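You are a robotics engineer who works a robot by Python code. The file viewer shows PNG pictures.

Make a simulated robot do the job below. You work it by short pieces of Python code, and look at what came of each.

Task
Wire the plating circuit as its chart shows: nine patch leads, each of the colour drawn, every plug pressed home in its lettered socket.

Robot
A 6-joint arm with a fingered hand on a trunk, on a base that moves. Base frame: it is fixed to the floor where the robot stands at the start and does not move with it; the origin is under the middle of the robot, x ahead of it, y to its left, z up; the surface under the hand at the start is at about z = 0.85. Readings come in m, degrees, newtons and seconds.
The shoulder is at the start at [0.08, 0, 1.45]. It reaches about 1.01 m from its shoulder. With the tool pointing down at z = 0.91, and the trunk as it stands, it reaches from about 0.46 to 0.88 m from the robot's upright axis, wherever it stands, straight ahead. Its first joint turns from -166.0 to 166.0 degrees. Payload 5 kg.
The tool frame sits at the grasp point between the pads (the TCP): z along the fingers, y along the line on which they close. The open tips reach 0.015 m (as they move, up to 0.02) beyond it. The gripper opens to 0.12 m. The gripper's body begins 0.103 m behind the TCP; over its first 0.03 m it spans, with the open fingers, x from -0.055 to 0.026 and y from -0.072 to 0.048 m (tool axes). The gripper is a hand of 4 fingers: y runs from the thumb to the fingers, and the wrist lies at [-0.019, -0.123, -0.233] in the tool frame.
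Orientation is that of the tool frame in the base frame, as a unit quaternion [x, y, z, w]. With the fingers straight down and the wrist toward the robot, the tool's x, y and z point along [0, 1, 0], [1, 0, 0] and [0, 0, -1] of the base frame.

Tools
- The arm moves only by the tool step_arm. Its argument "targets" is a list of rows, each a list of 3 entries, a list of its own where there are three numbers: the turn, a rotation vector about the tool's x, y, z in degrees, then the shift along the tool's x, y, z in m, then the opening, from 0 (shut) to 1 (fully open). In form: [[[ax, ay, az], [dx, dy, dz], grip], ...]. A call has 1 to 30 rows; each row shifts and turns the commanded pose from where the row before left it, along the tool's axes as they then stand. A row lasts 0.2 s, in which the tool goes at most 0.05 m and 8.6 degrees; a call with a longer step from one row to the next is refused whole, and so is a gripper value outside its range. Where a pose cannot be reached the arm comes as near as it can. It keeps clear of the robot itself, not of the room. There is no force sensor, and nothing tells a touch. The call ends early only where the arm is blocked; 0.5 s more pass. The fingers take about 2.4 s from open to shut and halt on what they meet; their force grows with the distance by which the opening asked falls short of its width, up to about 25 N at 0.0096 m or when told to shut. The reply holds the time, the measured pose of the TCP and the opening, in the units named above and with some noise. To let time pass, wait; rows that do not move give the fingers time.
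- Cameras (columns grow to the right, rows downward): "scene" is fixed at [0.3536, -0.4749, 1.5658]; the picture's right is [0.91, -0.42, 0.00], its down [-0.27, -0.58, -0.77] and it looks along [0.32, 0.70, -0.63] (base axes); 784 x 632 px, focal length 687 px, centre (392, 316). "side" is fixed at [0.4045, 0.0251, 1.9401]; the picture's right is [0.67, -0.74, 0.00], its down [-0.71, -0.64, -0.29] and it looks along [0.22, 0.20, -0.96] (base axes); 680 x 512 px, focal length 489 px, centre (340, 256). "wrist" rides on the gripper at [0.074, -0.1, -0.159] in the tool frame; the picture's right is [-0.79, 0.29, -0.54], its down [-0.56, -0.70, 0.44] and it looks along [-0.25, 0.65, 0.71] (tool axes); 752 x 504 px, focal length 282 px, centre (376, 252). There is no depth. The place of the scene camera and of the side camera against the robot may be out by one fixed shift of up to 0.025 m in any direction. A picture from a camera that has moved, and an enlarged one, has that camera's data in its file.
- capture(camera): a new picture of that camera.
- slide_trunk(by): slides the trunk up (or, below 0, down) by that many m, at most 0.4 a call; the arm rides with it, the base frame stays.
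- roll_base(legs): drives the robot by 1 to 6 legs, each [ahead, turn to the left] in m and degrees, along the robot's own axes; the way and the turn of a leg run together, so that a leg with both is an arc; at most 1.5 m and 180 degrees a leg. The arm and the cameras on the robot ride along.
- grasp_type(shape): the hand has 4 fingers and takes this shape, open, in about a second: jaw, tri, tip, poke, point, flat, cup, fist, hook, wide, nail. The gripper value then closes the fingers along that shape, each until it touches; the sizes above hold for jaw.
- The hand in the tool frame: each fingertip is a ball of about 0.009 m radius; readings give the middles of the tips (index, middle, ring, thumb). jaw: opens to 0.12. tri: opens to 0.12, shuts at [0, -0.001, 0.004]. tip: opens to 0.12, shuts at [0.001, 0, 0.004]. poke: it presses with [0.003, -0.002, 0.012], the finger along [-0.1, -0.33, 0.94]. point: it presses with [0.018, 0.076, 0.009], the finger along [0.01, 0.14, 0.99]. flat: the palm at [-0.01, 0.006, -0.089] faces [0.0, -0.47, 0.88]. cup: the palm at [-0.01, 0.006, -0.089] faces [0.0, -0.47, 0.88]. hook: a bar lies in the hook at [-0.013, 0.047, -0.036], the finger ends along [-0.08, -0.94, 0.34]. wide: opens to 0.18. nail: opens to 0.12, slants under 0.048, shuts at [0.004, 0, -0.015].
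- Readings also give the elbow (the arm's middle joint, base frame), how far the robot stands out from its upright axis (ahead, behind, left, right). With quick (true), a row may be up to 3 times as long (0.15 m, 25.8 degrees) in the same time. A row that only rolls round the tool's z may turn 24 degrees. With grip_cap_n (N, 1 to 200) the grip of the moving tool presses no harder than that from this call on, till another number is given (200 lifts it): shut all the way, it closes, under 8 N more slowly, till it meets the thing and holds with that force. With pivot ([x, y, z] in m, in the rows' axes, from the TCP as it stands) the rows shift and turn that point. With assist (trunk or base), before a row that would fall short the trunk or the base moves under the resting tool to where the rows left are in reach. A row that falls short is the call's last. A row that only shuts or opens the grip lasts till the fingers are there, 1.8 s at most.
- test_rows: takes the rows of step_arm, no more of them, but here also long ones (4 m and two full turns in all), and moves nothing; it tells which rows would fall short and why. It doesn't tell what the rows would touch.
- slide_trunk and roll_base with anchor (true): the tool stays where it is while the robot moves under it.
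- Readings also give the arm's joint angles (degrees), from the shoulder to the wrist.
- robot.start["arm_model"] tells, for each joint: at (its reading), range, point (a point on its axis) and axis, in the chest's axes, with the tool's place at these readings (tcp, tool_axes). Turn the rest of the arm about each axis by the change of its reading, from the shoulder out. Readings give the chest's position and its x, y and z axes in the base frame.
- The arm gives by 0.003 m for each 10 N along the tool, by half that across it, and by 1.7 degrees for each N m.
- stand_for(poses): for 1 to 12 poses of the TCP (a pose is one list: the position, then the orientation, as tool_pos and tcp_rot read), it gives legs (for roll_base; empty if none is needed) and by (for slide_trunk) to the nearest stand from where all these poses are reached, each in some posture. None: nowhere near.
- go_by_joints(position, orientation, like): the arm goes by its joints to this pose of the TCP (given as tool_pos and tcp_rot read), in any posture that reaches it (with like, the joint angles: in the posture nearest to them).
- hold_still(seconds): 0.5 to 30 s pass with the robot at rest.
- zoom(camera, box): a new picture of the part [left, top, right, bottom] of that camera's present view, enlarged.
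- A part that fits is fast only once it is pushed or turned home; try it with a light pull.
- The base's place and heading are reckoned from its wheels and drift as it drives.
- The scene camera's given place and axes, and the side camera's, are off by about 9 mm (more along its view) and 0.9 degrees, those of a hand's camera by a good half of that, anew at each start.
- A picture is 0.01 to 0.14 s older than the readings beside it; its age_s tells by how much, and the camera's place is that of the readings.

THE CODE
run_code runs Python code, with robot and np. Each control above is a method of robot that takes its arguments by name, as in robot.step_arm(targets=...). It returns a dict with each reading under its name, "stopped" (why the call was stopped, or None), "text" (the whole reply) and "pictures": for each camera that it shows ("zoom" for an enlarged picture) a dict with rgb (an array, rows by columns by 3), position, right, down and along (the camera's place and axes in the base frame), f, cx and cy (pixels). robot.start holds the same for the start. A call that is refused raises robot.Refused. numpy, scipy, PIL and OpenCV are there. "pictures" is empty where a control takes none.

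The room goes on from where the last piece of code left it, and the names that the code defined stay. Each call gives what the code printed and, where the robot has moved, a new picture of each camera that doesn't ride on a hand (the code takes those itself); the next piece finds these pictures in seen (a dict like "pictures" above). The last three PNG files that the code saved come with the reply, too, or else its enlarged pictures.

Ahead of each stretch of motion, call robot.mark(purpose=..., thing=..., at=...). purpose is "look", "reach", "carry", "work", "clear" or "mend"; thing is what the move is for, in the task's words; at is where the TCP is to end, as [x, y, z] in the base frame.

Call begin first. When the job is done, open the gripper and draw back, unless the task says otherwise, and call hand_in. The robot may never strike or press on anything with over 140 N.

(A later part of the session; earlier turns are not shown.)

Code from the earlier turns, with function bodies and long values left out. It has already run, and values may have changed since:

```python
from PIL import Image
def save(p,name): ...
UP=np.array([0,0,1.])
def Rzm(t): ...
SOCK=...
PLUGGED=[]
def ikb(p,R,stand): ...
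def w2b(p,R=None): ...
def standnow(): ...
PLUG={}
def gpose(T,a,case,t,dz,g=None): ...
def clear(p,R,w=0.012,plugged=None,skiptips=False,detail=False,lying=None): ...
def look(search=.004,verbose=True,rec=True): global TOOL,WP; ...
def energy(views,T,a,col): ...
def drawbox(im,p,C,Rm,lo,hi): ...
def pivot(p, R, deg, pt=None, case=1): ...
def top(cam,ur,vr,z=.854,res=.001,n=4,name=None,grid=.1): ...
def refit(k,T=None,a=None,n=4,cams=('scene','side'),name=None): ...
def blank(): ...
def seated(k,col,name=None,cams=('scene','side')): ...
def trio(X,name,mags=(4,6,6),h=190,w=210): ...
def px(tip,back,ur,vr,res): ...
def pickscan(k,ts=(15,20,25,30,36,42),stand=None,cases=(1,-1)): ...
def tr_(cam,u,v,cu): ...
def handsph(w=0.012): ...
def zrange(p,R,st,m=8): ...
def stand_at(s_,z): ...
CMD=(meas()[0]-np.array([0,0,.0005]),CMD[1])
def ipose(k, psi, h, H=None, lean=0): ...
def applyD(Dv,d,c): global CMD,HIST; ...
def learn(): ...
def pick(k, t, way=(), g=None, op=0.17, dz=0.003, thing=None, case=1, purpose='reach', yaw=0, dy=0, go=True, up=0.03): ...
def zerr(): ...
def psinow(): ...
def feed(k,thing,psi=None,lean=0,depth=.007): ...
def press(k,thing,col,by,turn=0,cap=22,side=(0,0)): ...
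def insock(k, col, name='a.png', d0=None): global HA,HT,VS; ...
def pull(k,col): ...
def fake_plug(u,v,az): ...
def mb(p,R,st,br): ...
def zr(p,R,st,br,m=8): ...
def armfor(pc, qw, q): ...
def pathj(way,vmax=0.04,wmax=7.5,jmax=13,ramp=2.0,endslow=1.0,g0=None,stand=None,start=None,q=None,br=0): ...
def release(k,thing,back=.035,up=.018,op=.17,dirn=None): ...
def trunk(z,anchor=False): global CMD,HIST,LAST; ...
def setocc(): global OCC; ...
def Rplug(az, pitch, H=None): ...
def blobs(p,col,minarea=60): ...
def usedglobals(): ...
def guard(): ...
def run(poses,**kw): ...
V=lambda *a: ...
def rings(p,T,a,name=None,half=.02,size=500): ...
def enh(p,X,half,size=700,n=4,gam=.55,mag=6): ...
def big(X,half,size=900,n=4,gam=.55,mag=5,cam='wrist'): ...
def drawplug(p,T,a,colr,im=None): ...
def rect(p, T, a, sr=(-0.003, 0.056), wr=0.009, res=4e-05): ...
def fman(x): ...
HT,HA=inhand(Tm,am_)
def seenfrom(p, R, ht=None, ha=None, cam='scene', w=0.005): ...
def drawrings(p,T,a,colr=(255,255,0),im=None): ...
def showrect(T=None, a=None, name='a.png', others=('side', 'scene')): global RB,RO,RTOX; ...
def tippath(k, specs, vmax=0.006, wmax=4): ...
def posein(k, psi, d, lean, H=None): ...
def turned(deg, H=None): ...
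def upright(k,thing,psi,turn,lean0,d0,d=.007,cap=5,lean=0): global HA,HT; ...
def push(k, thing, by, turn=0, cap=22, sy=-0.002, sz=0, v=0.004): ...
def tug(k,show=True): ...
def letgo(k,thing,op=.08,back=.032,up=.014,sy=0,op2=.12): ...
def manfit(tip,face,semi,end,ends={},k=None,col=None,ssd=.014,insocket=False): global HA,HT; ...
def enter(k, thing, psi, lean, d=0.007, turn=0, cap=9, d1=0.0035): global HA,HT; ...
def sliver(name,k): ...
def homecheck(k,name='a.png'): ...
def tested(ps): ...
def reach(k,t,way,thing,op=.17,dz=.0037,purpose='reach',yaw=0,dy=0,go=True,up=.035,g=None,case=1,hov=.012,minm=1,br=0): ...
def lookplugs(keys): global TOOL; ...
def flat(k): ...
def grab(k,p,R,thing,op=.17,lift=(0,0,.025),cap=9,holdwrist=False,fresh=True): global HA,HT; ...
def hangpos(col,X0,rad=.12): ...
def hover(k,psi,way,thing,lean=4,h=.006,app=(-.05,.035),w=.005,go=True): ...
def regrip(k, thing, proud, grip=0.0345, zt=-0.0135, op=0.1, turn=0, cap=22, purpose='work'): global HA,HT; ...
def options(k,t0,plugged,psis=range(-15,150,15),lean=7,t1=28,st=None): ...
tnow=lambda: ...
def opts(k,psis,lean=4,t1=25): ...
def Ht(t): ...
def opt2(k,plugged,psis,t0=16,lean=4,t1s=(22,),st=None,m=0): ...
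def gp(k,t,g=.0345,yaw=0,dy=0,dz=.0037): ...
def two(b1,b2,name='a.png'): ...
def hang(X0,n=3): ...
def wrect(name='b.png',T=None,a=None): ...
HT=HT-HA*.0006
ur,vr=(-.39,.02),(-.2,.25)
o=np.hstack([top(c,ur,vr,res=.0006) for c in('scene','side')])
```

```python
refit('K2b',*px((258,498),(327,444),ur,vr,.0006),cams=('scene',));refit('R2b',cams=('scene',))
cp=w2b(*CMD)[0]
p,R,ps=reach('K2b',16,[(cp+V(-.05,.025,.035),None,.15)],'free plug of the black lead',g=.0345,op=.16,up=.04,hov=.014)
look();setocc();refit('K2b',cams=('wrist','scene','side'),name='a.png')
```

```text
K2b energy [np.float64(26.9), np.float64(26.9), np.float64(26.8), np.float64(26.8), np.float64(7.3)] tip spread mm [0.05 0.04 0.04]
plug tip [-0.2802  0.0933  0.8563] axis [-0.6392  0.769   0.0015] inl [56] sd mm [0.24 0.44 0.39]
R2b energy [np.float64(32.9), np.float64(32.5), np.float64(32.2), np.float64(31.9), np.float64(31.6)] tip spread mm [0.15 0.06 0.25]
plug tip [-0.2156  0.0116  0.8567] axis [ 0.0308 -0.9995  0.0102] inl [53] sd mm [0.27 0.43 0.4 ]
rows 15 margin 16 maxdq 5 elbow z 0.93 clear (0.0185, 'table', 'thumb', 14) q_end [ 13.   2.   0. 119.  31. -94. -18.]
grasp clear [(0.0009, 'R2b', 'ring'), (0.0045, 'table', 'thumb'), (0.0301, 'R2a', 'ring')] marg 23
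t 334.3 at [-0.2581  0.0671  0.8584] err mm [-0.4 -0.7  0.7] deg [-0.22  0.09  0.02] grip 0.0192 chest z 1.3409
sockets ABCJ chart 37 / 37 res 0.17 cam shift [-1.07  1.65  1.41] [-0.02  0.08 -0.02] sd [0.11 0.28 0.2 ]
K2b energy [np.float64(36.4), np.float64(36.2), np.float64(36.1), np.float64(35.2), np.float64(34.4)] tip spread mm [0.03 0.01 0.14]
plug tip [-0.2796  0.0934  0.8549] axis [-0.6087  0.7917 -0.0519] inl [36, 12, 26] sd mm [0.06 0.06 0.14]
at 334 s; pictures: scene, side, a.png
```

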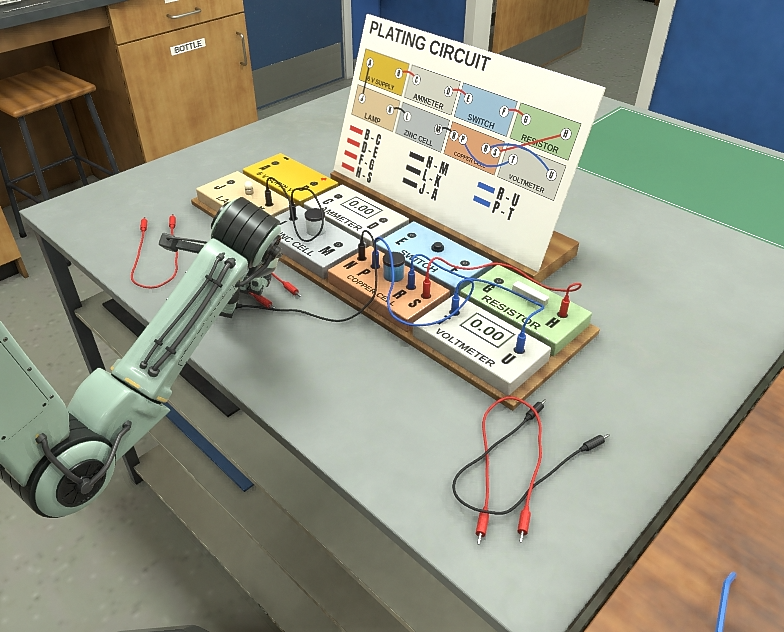

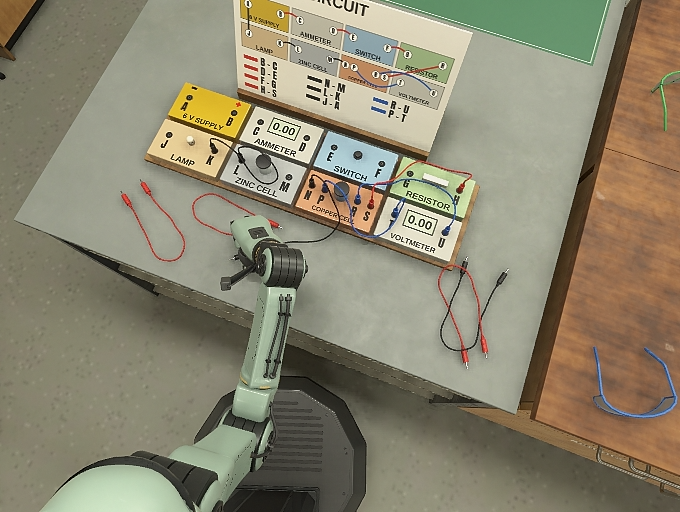

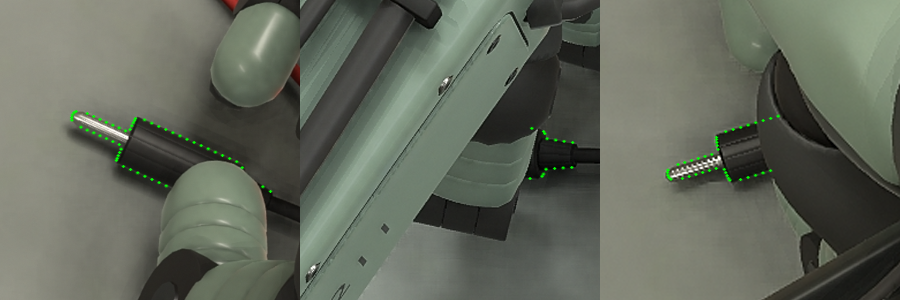

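```python
p,R=gp('K2b',14.5,.0345,0,0,dz=.0034);print(clear(p,R,.019,skiptips=True,detail=True,lying={k:v for k,v in PLUG.items() if k!='K2b'}))
grab('K2b',p,R,'black lead to socket M',op=.16,lift=(.002,-.004,.022),fresh=False)
```

```text
[(0.0014, 'R2b', 'ring'), (0.0043, 'table', 'thumb'), (0.0313, 'R2a', 'ring'), (0.0738, 'board', 'ring')]
corr mm [ 0.8  0.1 -1.7]
t 336.0 at [-0.258   0.0662  0.8432] err mm [-0.9 -0.6  1.5] deg [-0.24  0.09 -0.04] grip 0.0085 chest z 1.341
[0.0056, 0.0122, -0.0142] [0.0031, -0.0142, -0.016] tips z [0.8583 0.8595]
t 337.4 at [-0.2552  0.0634  0.8649] err mm [-0.1  0.6  1.2] deg [-0.24  0.09 -0.04] grip 0.0045 chest z 1.3409
[0.0067, 0.0099, -0.0138] [0.0026, -0.0135, -0.0171]
sockets ABCJ chart 44 / 44 res 0.20 cam shift [0.52 1.31 0.84] [-0.04  0.04  0.  ] sd [0.11 0.31 0.21]
expected semi px 2 end px {'side': array([355., 663.]), 'scene': array([845., 699.])}
at 337 s; pictures: scene, side, a.png
```

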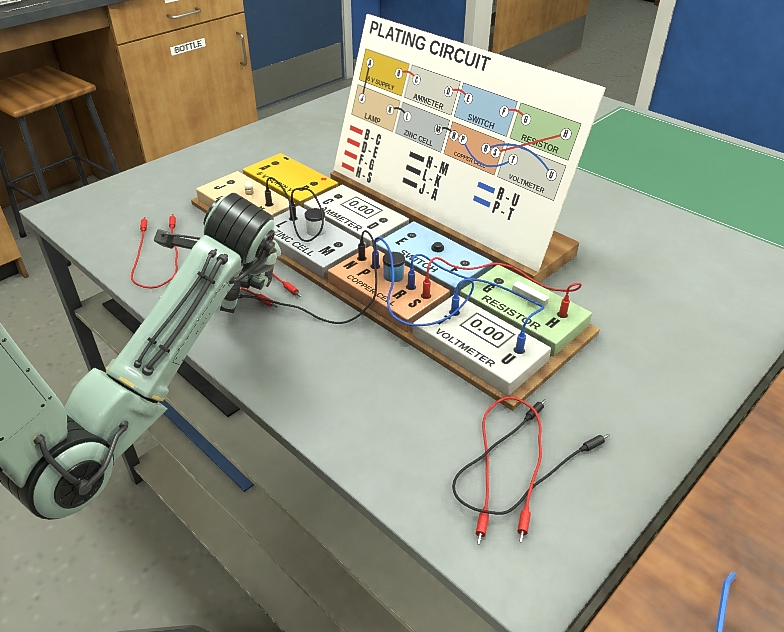

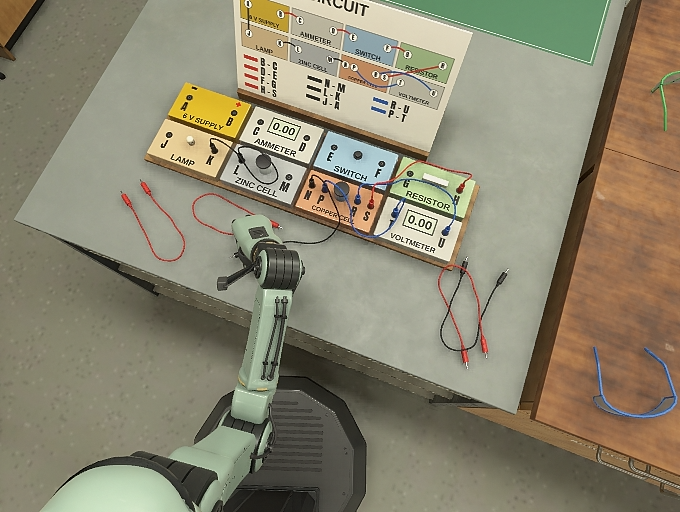

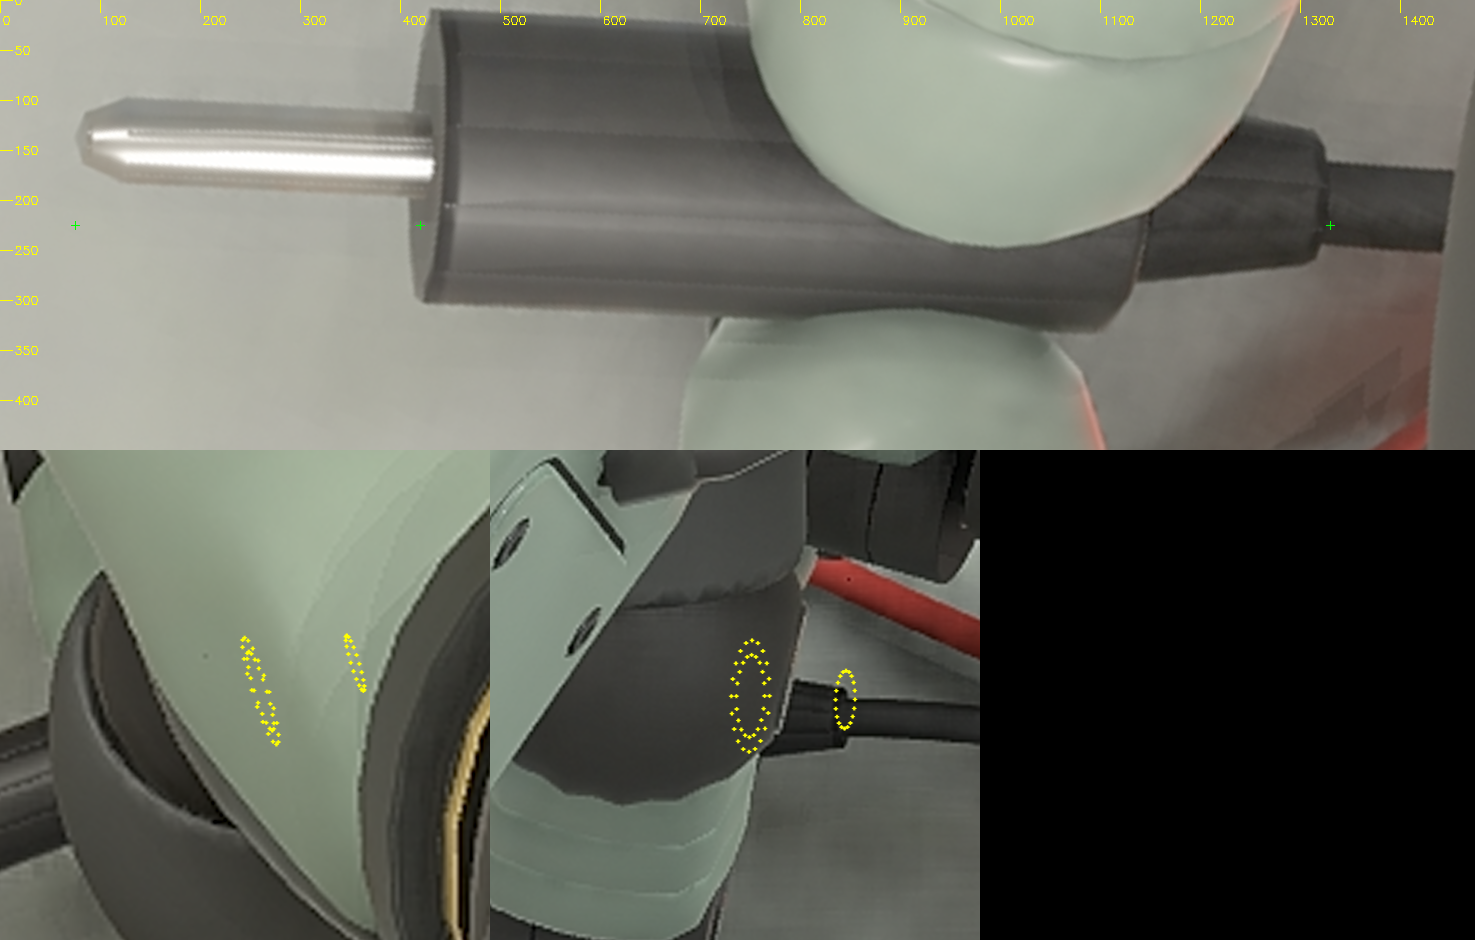

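```python
T_,a_=manfit((82,139),(427,155),15,(1315,196),{'scene':(846,717)},col='K');PLUG.pop('K2b')
opts('M',(88,92,96,100),t1=22)
hover('M',95,[(V(-.22,.05,.93),None,0)],'black lead to socket M',app=(-.05,.035))
```

```text
res max 1.4 [20, 7] in hand [ 0.0362 -0.0047 -0.003 ] [ 0.965  -0.0863  0.2475] t=14.4 tips [12.3 13. ] sd [0.4 0.3 0.7] 
88 [(0.0026, 'zinc', 'index'), (0.0094, 'pN', 'thumb')] [(0.0035, 'zinc', 'index'), (0.0094, 'pN', 'thumb')] 40 41
92 [(0.0051, 'zinc', 'index'), (0.008, 'pN', 'thumb')] [(0.0062, 'zinc', 'index'), (0.0077, 'pN', 'thumb')] 42 44
96 [(0.0068, 'pN', 'thumb'), (0.0072, 'zinc', 'index')] [(0.0062, 'pN', 'thumb'), (0.0086, 'zinc', 'index')] 39 42
100 [(0.0054, 'pN', 'thumb'), (0.0093, 'zinc', 'index')] [(0.0041, 'pN', 'thumb'), (0.0108, 'zinc', 'index')] 36 38
rows 17 margin 18 maxdq 10 elbow z 0.93 clear (0.0078, 'pN', 'thumb', 16) q_end [  19.    6.    0.  102.   58.  -52. -130.]
t 341.3 at [-0.0417  0.0394  0.9306] err mm [-0.8  1.4  0.5] deg [-0.3  -0.01 -0.1 ] grip 0.0036 chest z 1.3409
sockets - chart 25 / 25 res 0.19 cam shift [-0.19  0.52  1.53] [-0.01 -0.03 -0.17] sd [0.44 0.54 0.39]
expected semi px 15 end px {'side': array([235., 635.]), 'scene': array([735., 594.])}
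at 341 s; pictures: scene, side, a.png
```

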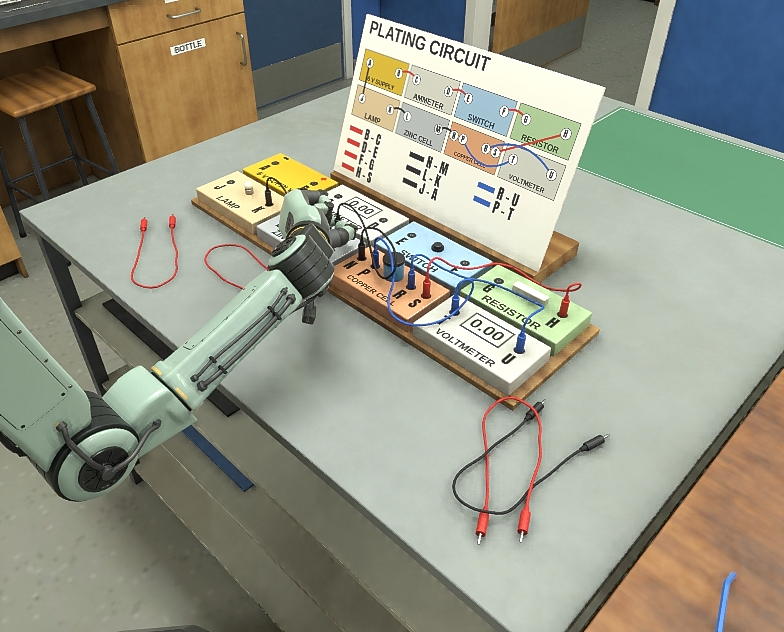

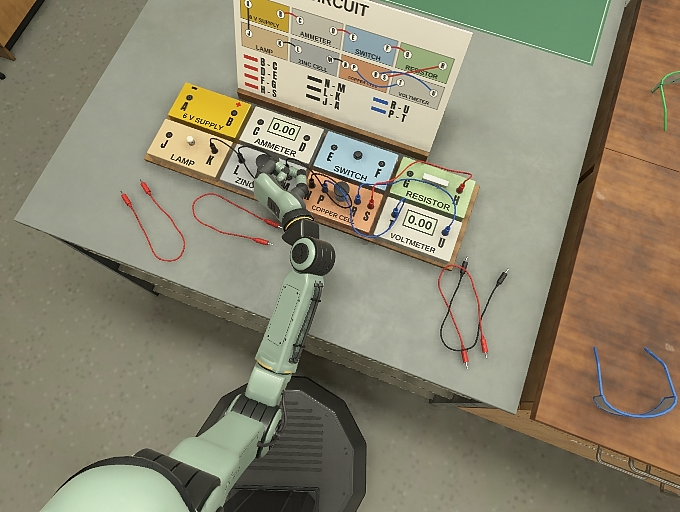

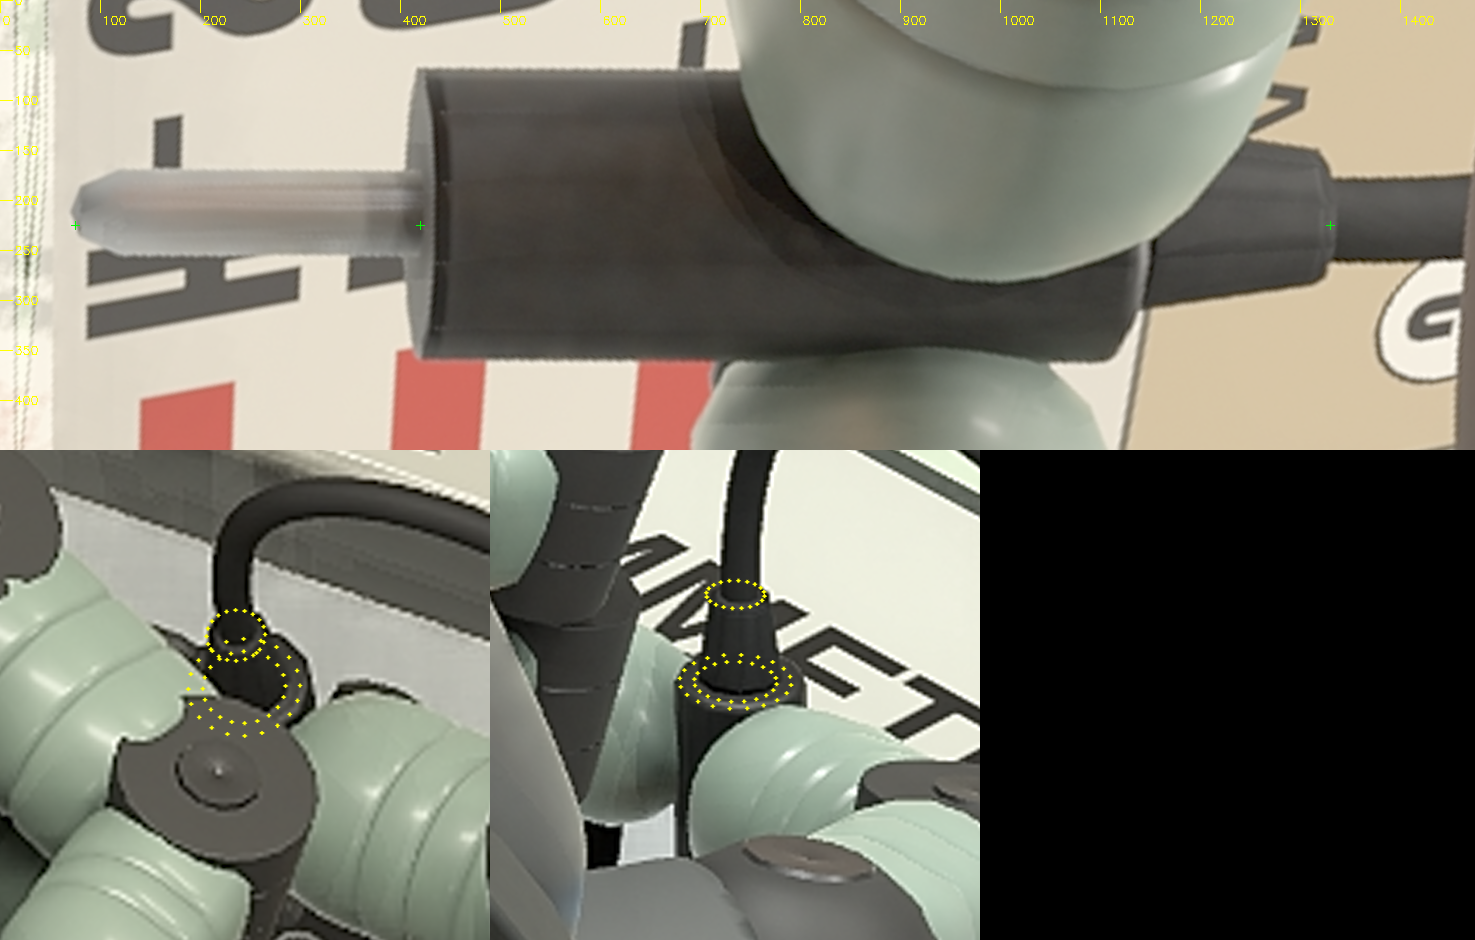

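```python
T_,a_=manfit((77,212),(421,214),15,(1322,216),{'side':(238,631),'scene':(740,594)},k='M',col='K')
enter('M','black plug into socket M',95,3,d=.0055,turn=21-tnow())
```

```text
res max 1.4 [0, 17] in hand [ 0.0359 -0.0049 -0.0023] [ 0.9639 -0.0877  0.2512] t=14.6 tips [12.1 13.2] sd [0.6 0.5 0.1] ('rel', array([0.96, 0.79, 7.68]), 'lean', array([-3.9, -0.7]))
rows 7 margin 38 maxdq 3 elbow z 0.94 clear (0.0063, 'pN', 'thumb', 4) q_end [  19.    7.    0.  101.   58.  -54. -129.]
t 342.9 at [-0.0449  0.0359  0.9181] err mm [-0.4 -1.3  1.6] deg [ 0.13 -0.23 -0.02] grip 0.0032 chest z 1.341
give mm 1.1 [0.0059, 0.0096, -0.0142] [0.0019, -0.0139, -0.0156]
sockets - chart 25 / 25 res 0.17 cam shift [-0.31  0.68 -0.11] [-0.01  0.02  0.03] sd [0.48 0.56 0.42]
rel if unslipped [-0.97 -0.44 -4.82] [0.1 0.3]
expected semi px -5 end px {'side': array([234., 643.]), 'scene': array([730., 599.])}
at 343 s; pictures: scene, side, a.png
```

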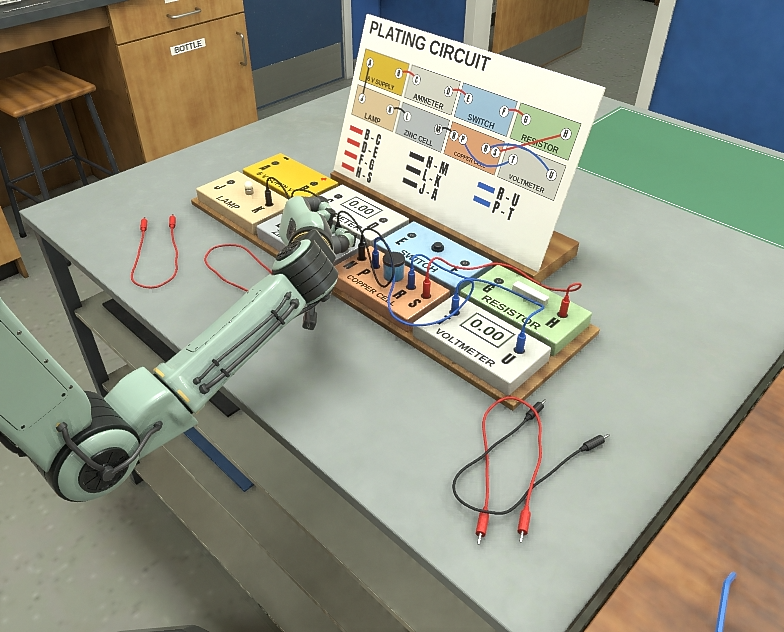

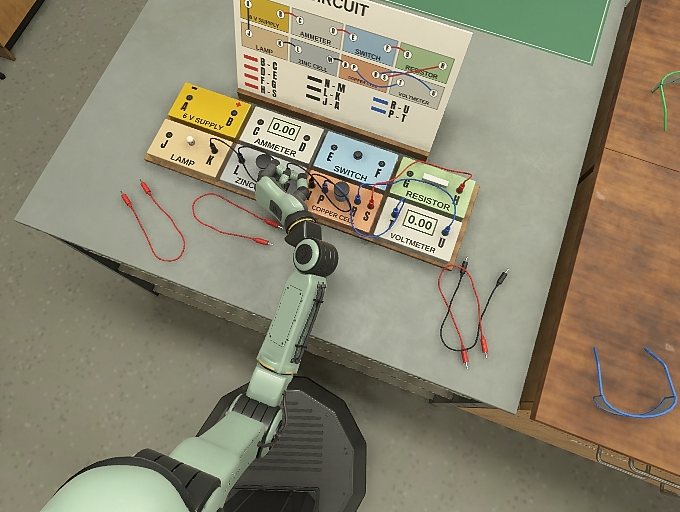

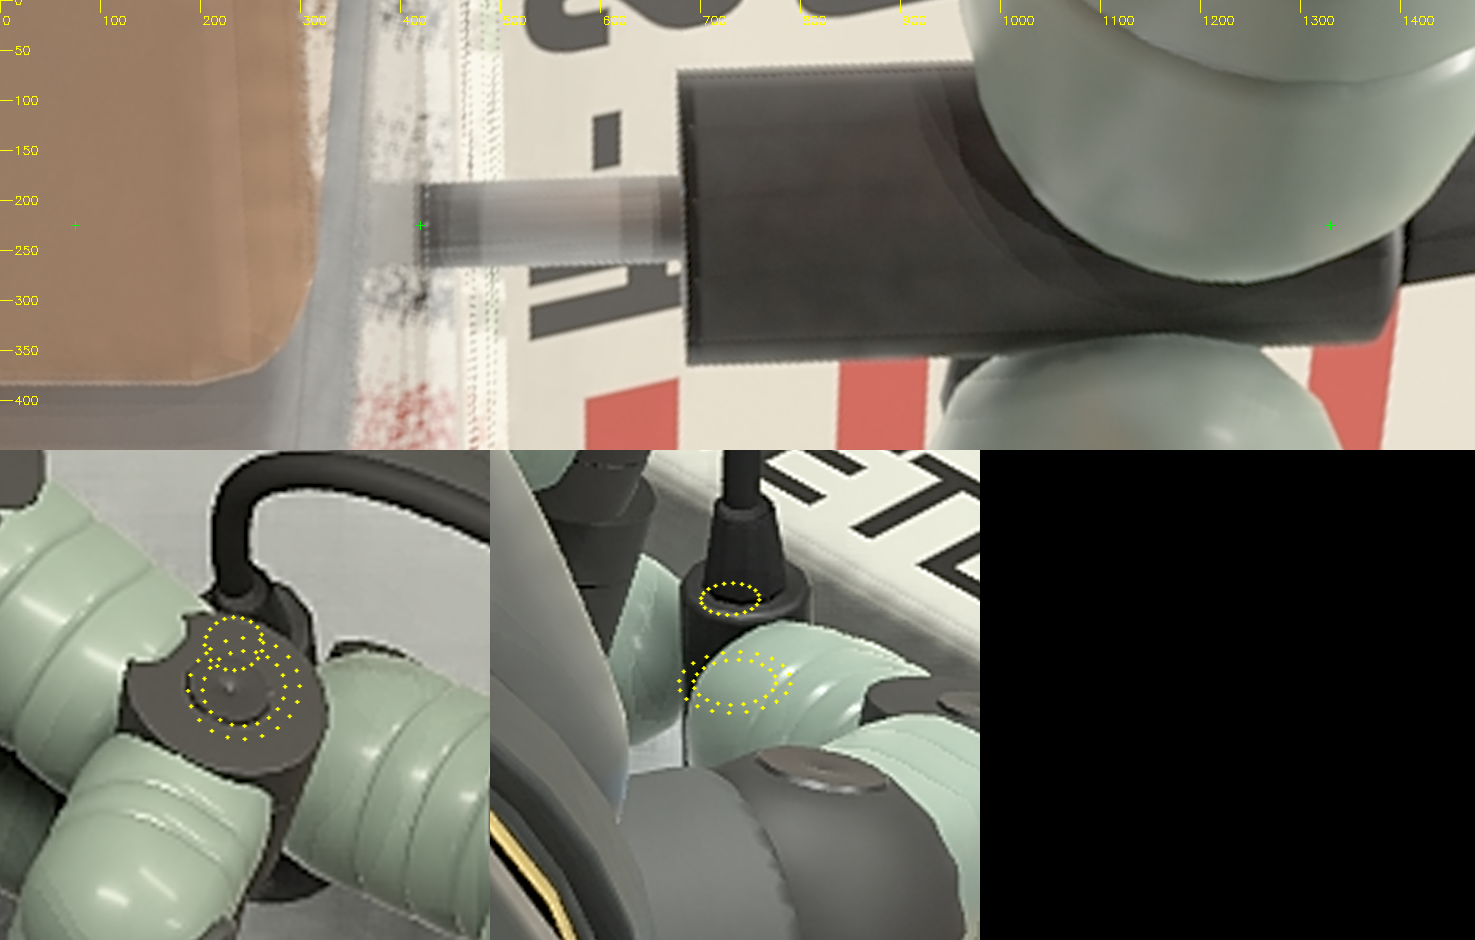

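```python
HT=HT-HA*.0015
push('M','press the black plug home in socket M',.017,turn=2,sz=0,sy=0)
look();wrect('a.png',SOCK['M']-UP*.0138,-UP)
```

```text
rows 7 margin 43 maxdq 0 elbow z 0.94 clear (0.0006, 'mod', 'thumb', 6) q_end [  19.    7.    0.   99.   58.  -54. -129.]
cam [(0.0173, 'table', 'cam')]
t 344.9 at [-0.0459  0.0366  0.9055] err mm [-1.4 -0.7  6.4] deg [ 0.2  -0.37 -0.22] grip 0.0014 chest z 1.3401
give mm 4.8 [0.0054, 0.0097, -0.0129] [-0.001, -0.0128, -0.0166]
sockets - chart 25 / 25 res 0.21 cam shift [-0.56  1.82  1.67] [-0.09 -0.03 -0.1 ] sd [0.6  0.5  0.49]
expected semi px 1 end px {}
at 345 s; pictures: scene, side, a.png
```

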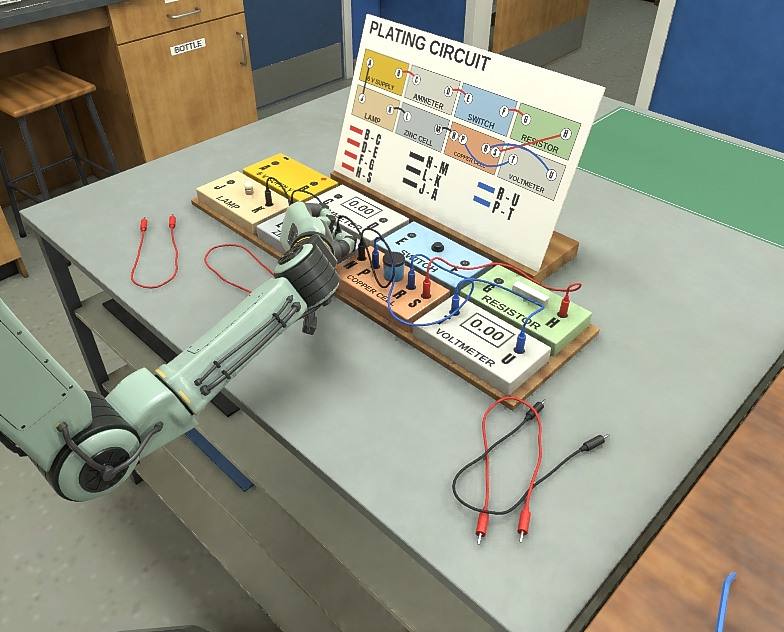

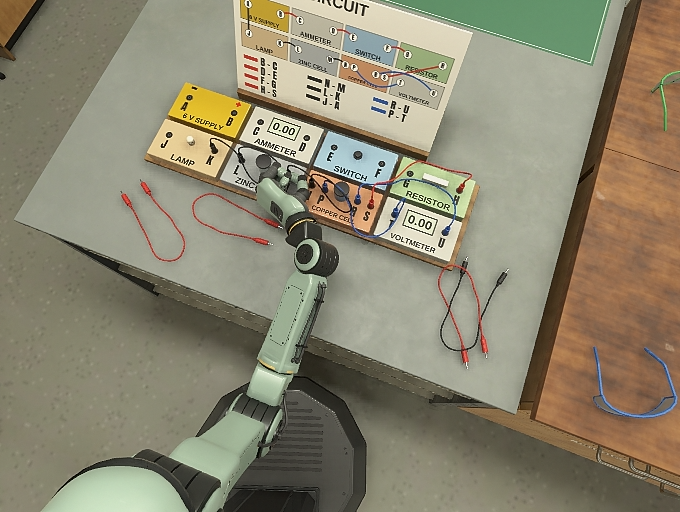

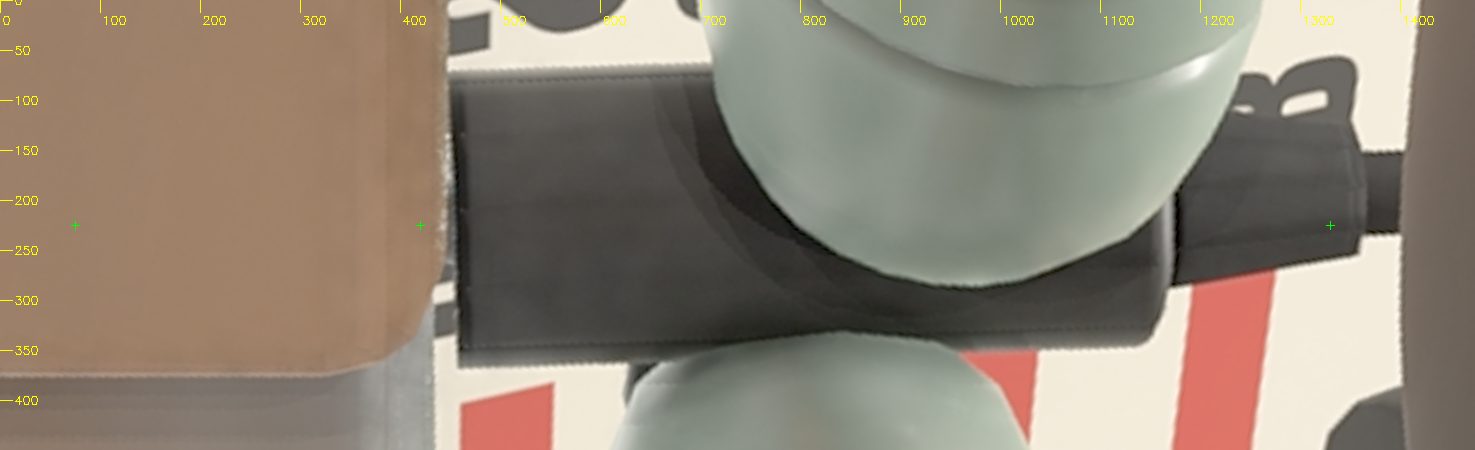

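```python
push('M','press the black plug home in socket M',.0022,sy=.0016)
look();wrect('a.png',SOCK['M']-UP*.0138,-UP)
```

```text
rows 3 margin 43 maxdq 1 elbow z 0.94 clear (-0.0016, 'mod', 'thumb', 2) q_end [  19.    7.    0.   99.   58.  -54. -129.]
cam [(0.0151, 'table', 'cam')]
t 345.8 at [-0.0454  0.0384  0.9023] err mm [-0.8 -0.5  5.4] deg [ 0.19 -0.47 -0.24] grip 0.0013 chest z 1.3402
give mm -1.0 [0.0054, 0.0097, -0.0129] [-0.001, -0.0128, -0.0166]
sockets - chart 24 / 24 res 0.18 cam shift [-1.54  0.11 -0.24] [-0.09 -0.02 -0.03] sd [0.61 0.51 0.5 ]
expected semi px 2 end px {}
at 346 s; pictures: scene, side, a.png
```

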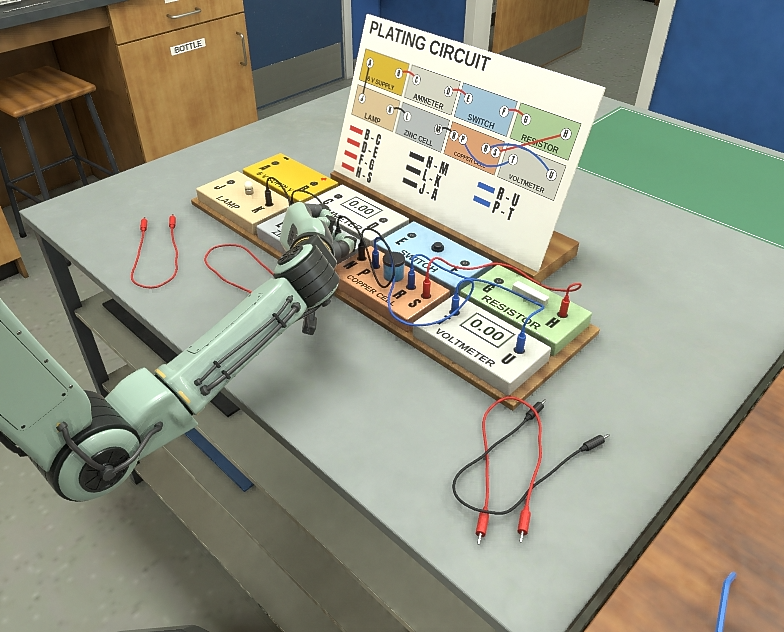

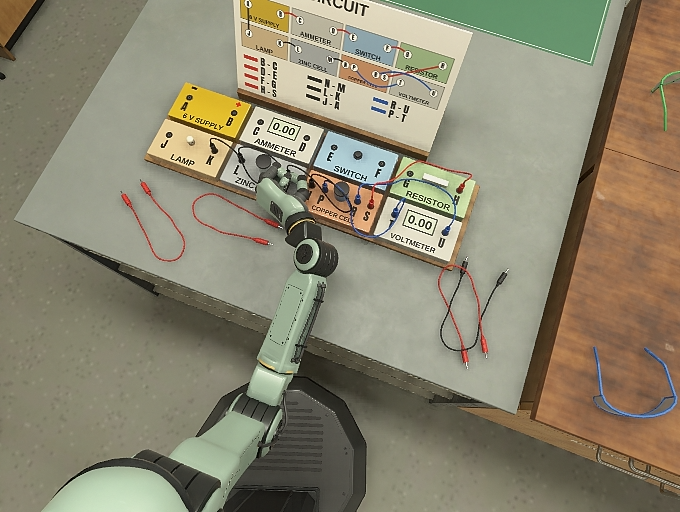

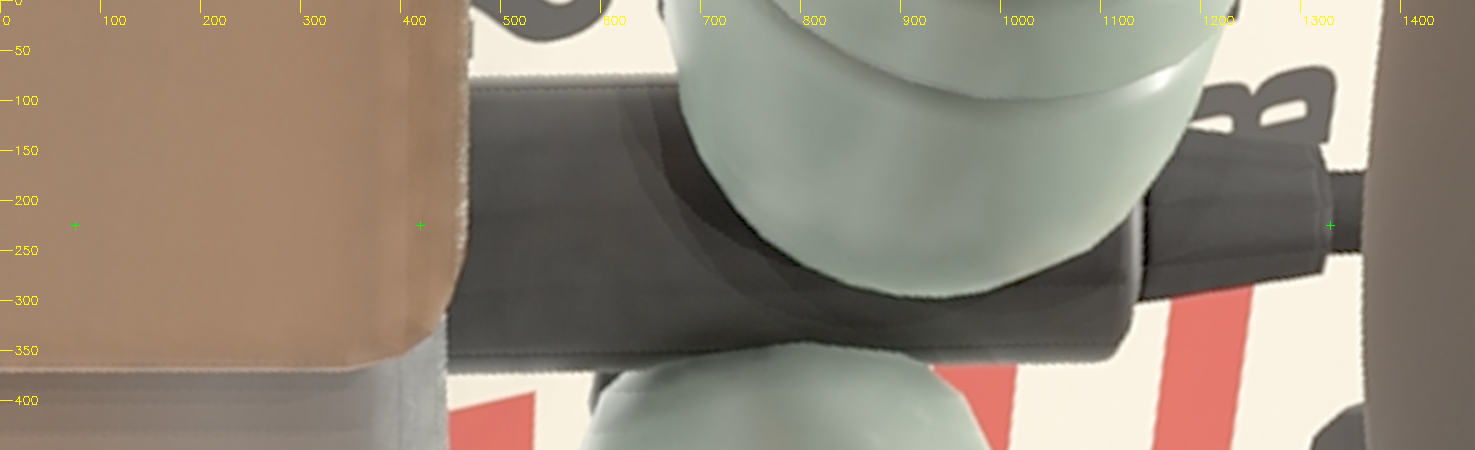

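```python
tug('M',show=False);homecheck('M')
front=list('LKRUSHTPNM')
for k,ex in(('G',''),('G','F'),('F',''),('F','G'),('E','FG'),('E','FGD'),('D','FG'),('D','FGE'),('C','DE'),('C','DEB'),('B','DE'),('B','DEC')):
    opt2(k,front+list(ex),range(0,135,15),t1s=(27,),lean=6,m=.003)
```

```text
t 346.7 at [-0.0455  0.0385  0.9028] err mm [-0.8 -0.4 -0.3] deg [-0.03 -0.18 -0.25] grip 0.001 chest z 1.3396
hand rose mm 0.5 [0.0054, 0.0097, -0.0129] [0.0012, -0.0123, -0.016]
sockets - chart 27 / 27 res 0.18 cam shift [-0.67 -0.16  0.86] [ 0.   -0.03 -0.21] sd [0.58 0.49 0.48]
expected semi px 1 end px {}
== G with LKRUSHTPNM
30 27 (0.0053, 'mod', 'cam') (0.0082, 'mod', 'cam') 124-156 124-156
45 27 (0.0069, 'pS', 'palm') (0.0035, 'pS', 'palm') 124-150 124-156
60 27 (0.0104, 'pS', 'palm') (0.0076, 'pS', 'palm') 124-156 124-152
75 27 (0.0053, 'pT', 'palm') (0.0014, 'pT', 'palm') 124-146 124-148
== G with LKRUSHTPNMF
75 27 (0.0053, 'pT', 'palm') (0.0014, 'pT', 'palm') 124-146 124-148
== F with LKRUSHTPNM
30 27 (0.0053, 'mod', 'cam') (0.0082, 'mod', 'cam') 124-154 124-156
45 27 (0.0127, 'cu', 'palm') (0.0063, 'btn', 'index') 124-156 124-156
60 27 (0.0068, 'pR', 'palm') (0.0031, 'pR', 'palm') 124-156 124-152
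75 27 (0.0044, 'pR', 'palm') (0.0004, 'pR', 'palm') 124-148 124-150
== F with LKRUSHTPNMG
30 27 (0.0053, 'mod', 'cam') (0.0082, 'mod', 'cam') 124-154 124-156
45 27 (0.0127, 'cu', 'palm') (0.0063, 'btn', 'index') 124-156 124-156
60 27 (0.0068, 'pR', 'palm') (0.0031, 'pR', 'palm') 124-156 124-152
75 27 (0.0044, 'pR', 'palm') (0.0004, 'pR', 'palm') 124-148 124-150
== E with LKRUSHTPNMFG
30 27 (0.0053, 'mod', 'cam') (0.0064, 'pM', 'palm') 124-152 124-152
45 27 (0.0094, 'pM', 'palm') (0.0067, 'pM', 'palm') 124-156 124-156
60 27 (0.009, 'pN', 'palm') (0.0054, 'pN', 'palm') 124-150 124-156
75 27 (0.0043, 'pN', 'palm') (0.0001, 'pN', 'palm') 124-156 124-152
90 27 (0.0014, 'mod', 'cam') (0.0004, 'pN', 'palm') 124-148 124-150
== E with LKRUSHTPNMFGD
75 27 (0.0043, 'pN', 'palm') (0.0001, 'pN', 'palm') 124-156 124-152
90 27 (0.0014, 'mod', 'cam') (0.0004, 'pN', 'palm') 124-148 124-150
== D with LKRUSHTPNMFG
30 27 (0.0053, 'mod', 'cam') (0.0082, 'mod', 'cam') 124-148 124-150
45 27 (0.0127, 'zinc', 'palm') (0.0087, 'zinc', 'palm') 124-154 124-154
60 27 (0.0109, 'zinc', 'palm') (0.0065, 'zinc', 'palm') 124-156 124-154
75 27 (0.0053, 'pM', 'palm') (0.0014, 'pM', 'palm') 124-156 124-152
== D with LKRUSHTPNMFGE
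30 27 (0.0053, 'mod', 'cam') (0.0082, 'mod', 'cam') 124-148 124-150
45 27 (0.0127, 'zinc', 'palm') (0.0087, 'zinc', 'palm') 124-154 124-154
60 27 (0.0109, 'zinc', 'palm') (0.0065, 'zinc', 'palm') 124-156 124-154
75 27 (0.0053, 'pM', 'palm') (0.0014, 'pM', 'palm') 124-156 124-152
== C with LKRUSHTPNMDE
30 27 (0.0053, 'mod', 'cam') (0.0064, 'pK', 'palm') 124-140 124-140
45 27 (0.0094, 'pK', 'palm') (0.0067, 'pK', 'palm') 124-148 124-148
60 27 (0.0142, 'pL', 'palm') (0.0104, 'pL', 'thumb') 124-152 124-152
75 27 (0.0053, 'pL', 'palm') (0.0014, 'pL', 'palm') 124-148 124-152
== C with LKRUSHTPNMDEB
75 27 (0.0053, 'pL', 'palm') (0.0014, 'pL', 'palm') 124-148 124-152
== B with LKRUSHTPNMDE
0 27 (0.0062, 'mod', 'cam') (0.0093, 'mod', 'cam') - -
30 27 (0.0053, 'mod', 'cam') (0.0082, 'mod', 'cam') 124-132 124-134
45 27 (0.0194, 'mod', 'cam') (0.0202, 'lamp', 'palm') 124-142 124-142
60 27 (0.0142, 'pK', 'palm') (0.0104, 'pK', 'thumb') 124-148 124-148
75 27 (0.0053, 'pK', 'palm') (0.0014, 'pK', 'palm') 124-150 124-148
== B with LKRUSHTPNMDEC
0 27 (0.0062, 'mod', 'cam') (0.0093, 'mod', 'cam') - -
30 27 (0.0053, 'mod', 'cam') (0.0082, 'mod', 'cam') 124-132 124-134
45 27 (0.0194, 'mod', 'cam') (0.0202, 'lamp', 'palm') 124-142 124-142
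60 27 (0.0142, 'pK', 'palm') (0.0104, 'pK', 'thumb') 124-148 124-148
75 27 (0.0053, 'pK', 'palm') (0.0014, 'pK', 'palm') 124-150 124-148
at 347 s; pictures: scene, side, a.png
```

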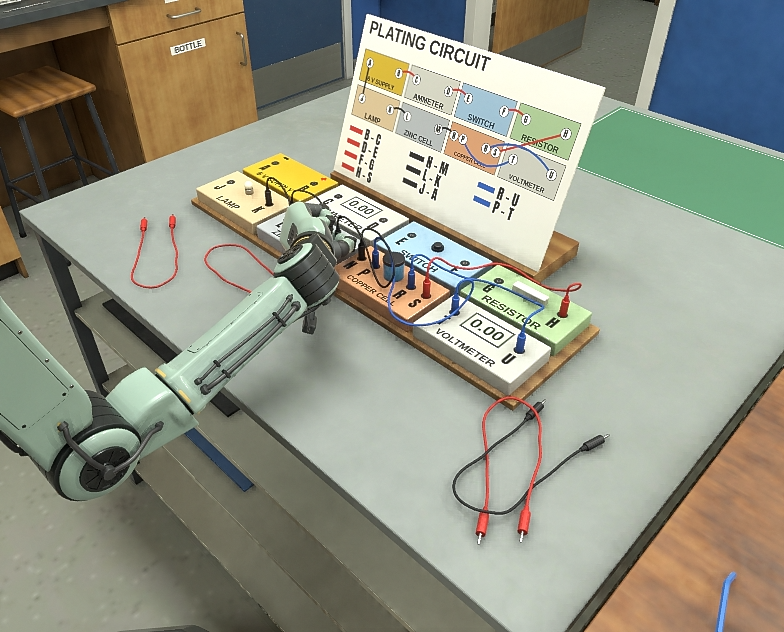

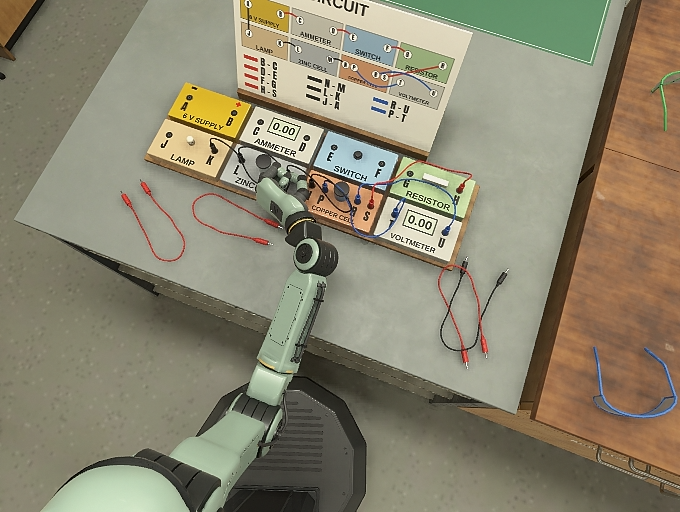

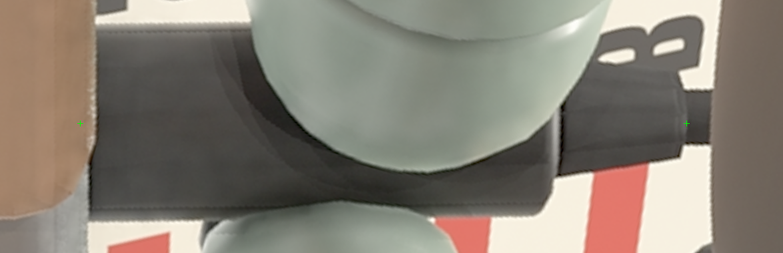

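```python
hd=letgo('M','black plug in socket M',op=.08,sy=0,op2=.1,back=.036,up=.02);PLUGGED.append('M')
OCC=None;refit('R2b');blank();st=standnow()
def search(k,case,ts,yaws=(0,),zs=np.arange(1.24,1.561,.02),st=None,top_=4,h=(0,.012,.03)):
    st=st or standnow();out=[];T,a=flat(k)
    for t in ts:
        for yaw in yaws:
            a2=Rzm(np.radians(yaw))@a;p,R=gpose(T-a*.0345+a2*.03,a2,case,t,.0034,.03);c=clear(p,R,.019,skiptips=True,lying={kk:v for kk,v in PLUG.items() if kk!=k})
            for z in zs:
                s_=tuple(st[:3])+(z,);ms=[mb(p+UP*x,R,s_,0) for x in h];so=ikb(p,R,s_)
                if so: out.append((round(min(ms[:2]),1),round(ms[-1],1),t,yaw,round(z,2),np.round(np.degrees(so[0])).tolist(),c))
    out.sort(key=lambda x:-x[0])
    for o in out[:top_]: print(o)
search('R2b',1,(10,14,18),(0,6,12),np.arange(1.40,1.561,.01),top_=8)
```

```text
rows 5 margin 37 maxdq 3 elbow z 0.93 clear (0.0055, 'mod', 'thumb', 0) q_end [  19.    3.    0.  108.   55.  -57. -124.]
t 348.8 at [-0.0813  0.0369  0.9243] err mm [-0.8  1.3  1.2] deg [-0.16 -0.   -0.22] grip 0.0124 chest z 1.3397
R2b energy [np.float64(34.4), np.float64(33.5), np.float64(33.4), np.float64(32.8), np.float64(32.3)] tip spread mm [0.04 0.01 0.15]
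plug tip [-0.2111  0.0122  0.8577] axis [ 0.0708 -0.9965  0.0443] inl [5, 41] sd mm [0.08 0.08 0.26]
(np.float64(4.8), np.float64(-0.7), 10, 0, np.float64(1.5), [-3.0, 45.0, 0.0, 22.0, 3.0, -105.0, -159.0], (-0.0004, 'R2a', 'thumb'))
(np.float64(4.0), np.float64(-1.4), 14, 12, np.float64(1.5), [-7.0, 44.0, 0.0, 23.0, -5.0, -106.0, -165.0], (0.0044, 'table', 'thumb'))
(np.float64(3.9), np.float64(0.2), 10, 12, np.float64(1.51), [-5.0, 44.0, 0.0, 21.0, -3.0, -104.0, -168.0], (0.0046, 'table', 'thumb'))
(np.float64(3.6), np.float64(-1.5), 10, 6, np.float64(1.5), [-4.0, 43.0, 0.0, 25.0, 0.0, -107.0, -163.0], (0.002, 'R2a', 'thumb'))
(np.float64(3.5), np.float64(-2.1), 14, 0, np.float64(1.49), [-4.0, 46.0, 0.0, 21.0, 1.0, -106.0, -156.0], (-0.0003, 'R2a', 'thumb'))
(np.float64(2.5), np.float64(-2.3), 10, 12, np.float64(1.5), [-5.0, 41.0, 0.0, 29.0, -3.0, -108.0, -168.0], (0.0046, 'table', 'thumb'))
(np.float64(2.5), np.float64(-2.8), 18, 12, np.float64(1.49), [-8.0, 44.0, 0.0, 24.0, -8.0, -108.0, -162.0], (0.0041, 'table', 'thumb'))
(np.float64(2.1), np.float64(-3.0), 14, 6, np.float64(1.49), [-5.0, 44.0, 0.0, 26.0, -2.0, -108.0, -161.0], (0.0022, 'R2a', 'thumb'))
at 349 s; pictures: scene, side, z.png
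```

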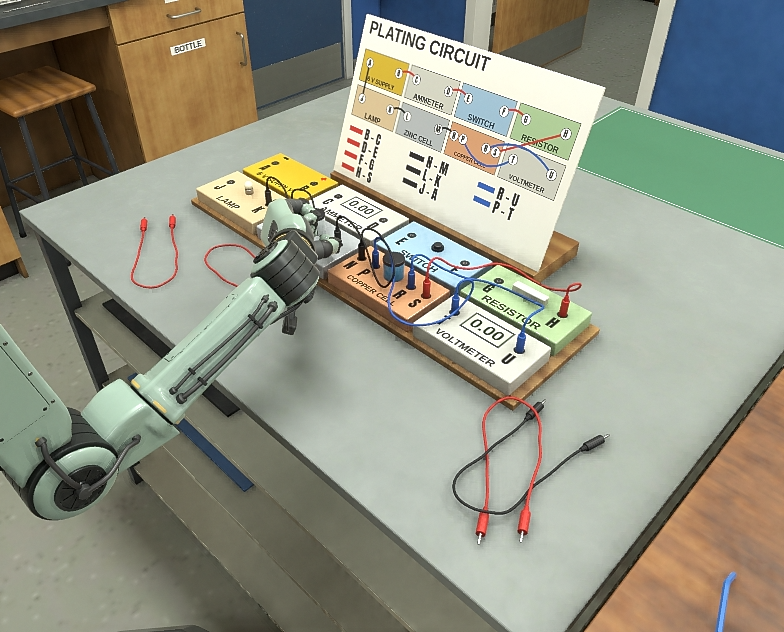

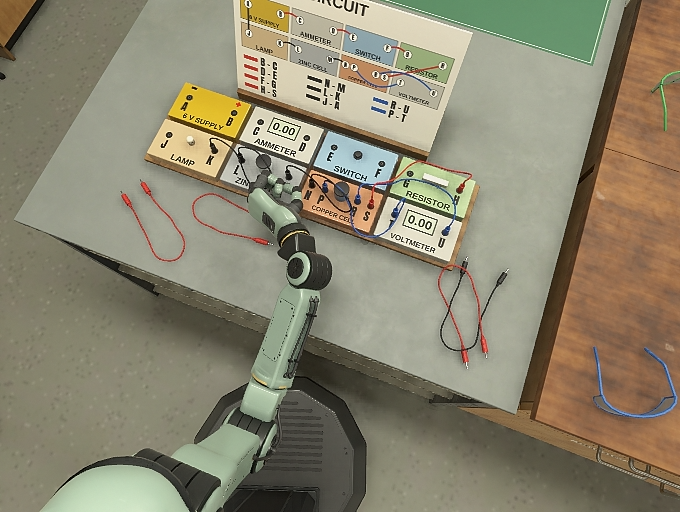

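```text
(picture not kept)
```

```python
import inspect, types
names=[n for n,v in globals().items() if isinstance(v,types.FunctionType)]
OCC=None
top('side',(-.42,.15),(-.65,.65),res=.001,name='a.png')
top('scene',(-.42,.15),(-.65,.65),res=.001,name='b.png')
save(robot.capture(camera='scene')['pictures']['scene'],'c.png')
print(PLUG, standnow())
```

```text
{'R1a': (array([-0.174 ,  0.3756,  0.8563]), array([ 0.5526,  0.8334, -0.0075])), 'R1b': (array([-0.2172,  0.4043,  0.8563]), array([ 0.5524,  0.8336, -0.008 ])), 'R2a': (array([-0.1647,  0.0087,  0.8544]), array([-0.0786, -0.9969, -0.0005])), 'R2b': (array([-0.2111,  0.0122,  0.8577]), array([ 0.0708, -0.9965,  0.0443])), 'R4a': (array([-0.3186, -0.4843,  0.8559]), array([-0.8797, -0.4752, -0.0166])), 'R4b': (array([-0.2834, -0.5177,  0.8563]), array([-0.8888, -0.4583,  0.0026])), 'K3a': (array([-0.0804, -0.4119,  0.8562]), array([ 0.9963,  0.0851, -0.0126])), 'K3b': (array([-0.0728, -0.5101,  0.8564]), array([ 0.9572, -0.2893, -0.0073]))} (np.float64(-0.7387747617568275), np.float64(-0.13994316983668492), np.float64(19.27424848594096), np.float64(1.3390833060342595))
at 349 s; pictures: a.png, b.png, c.png
```

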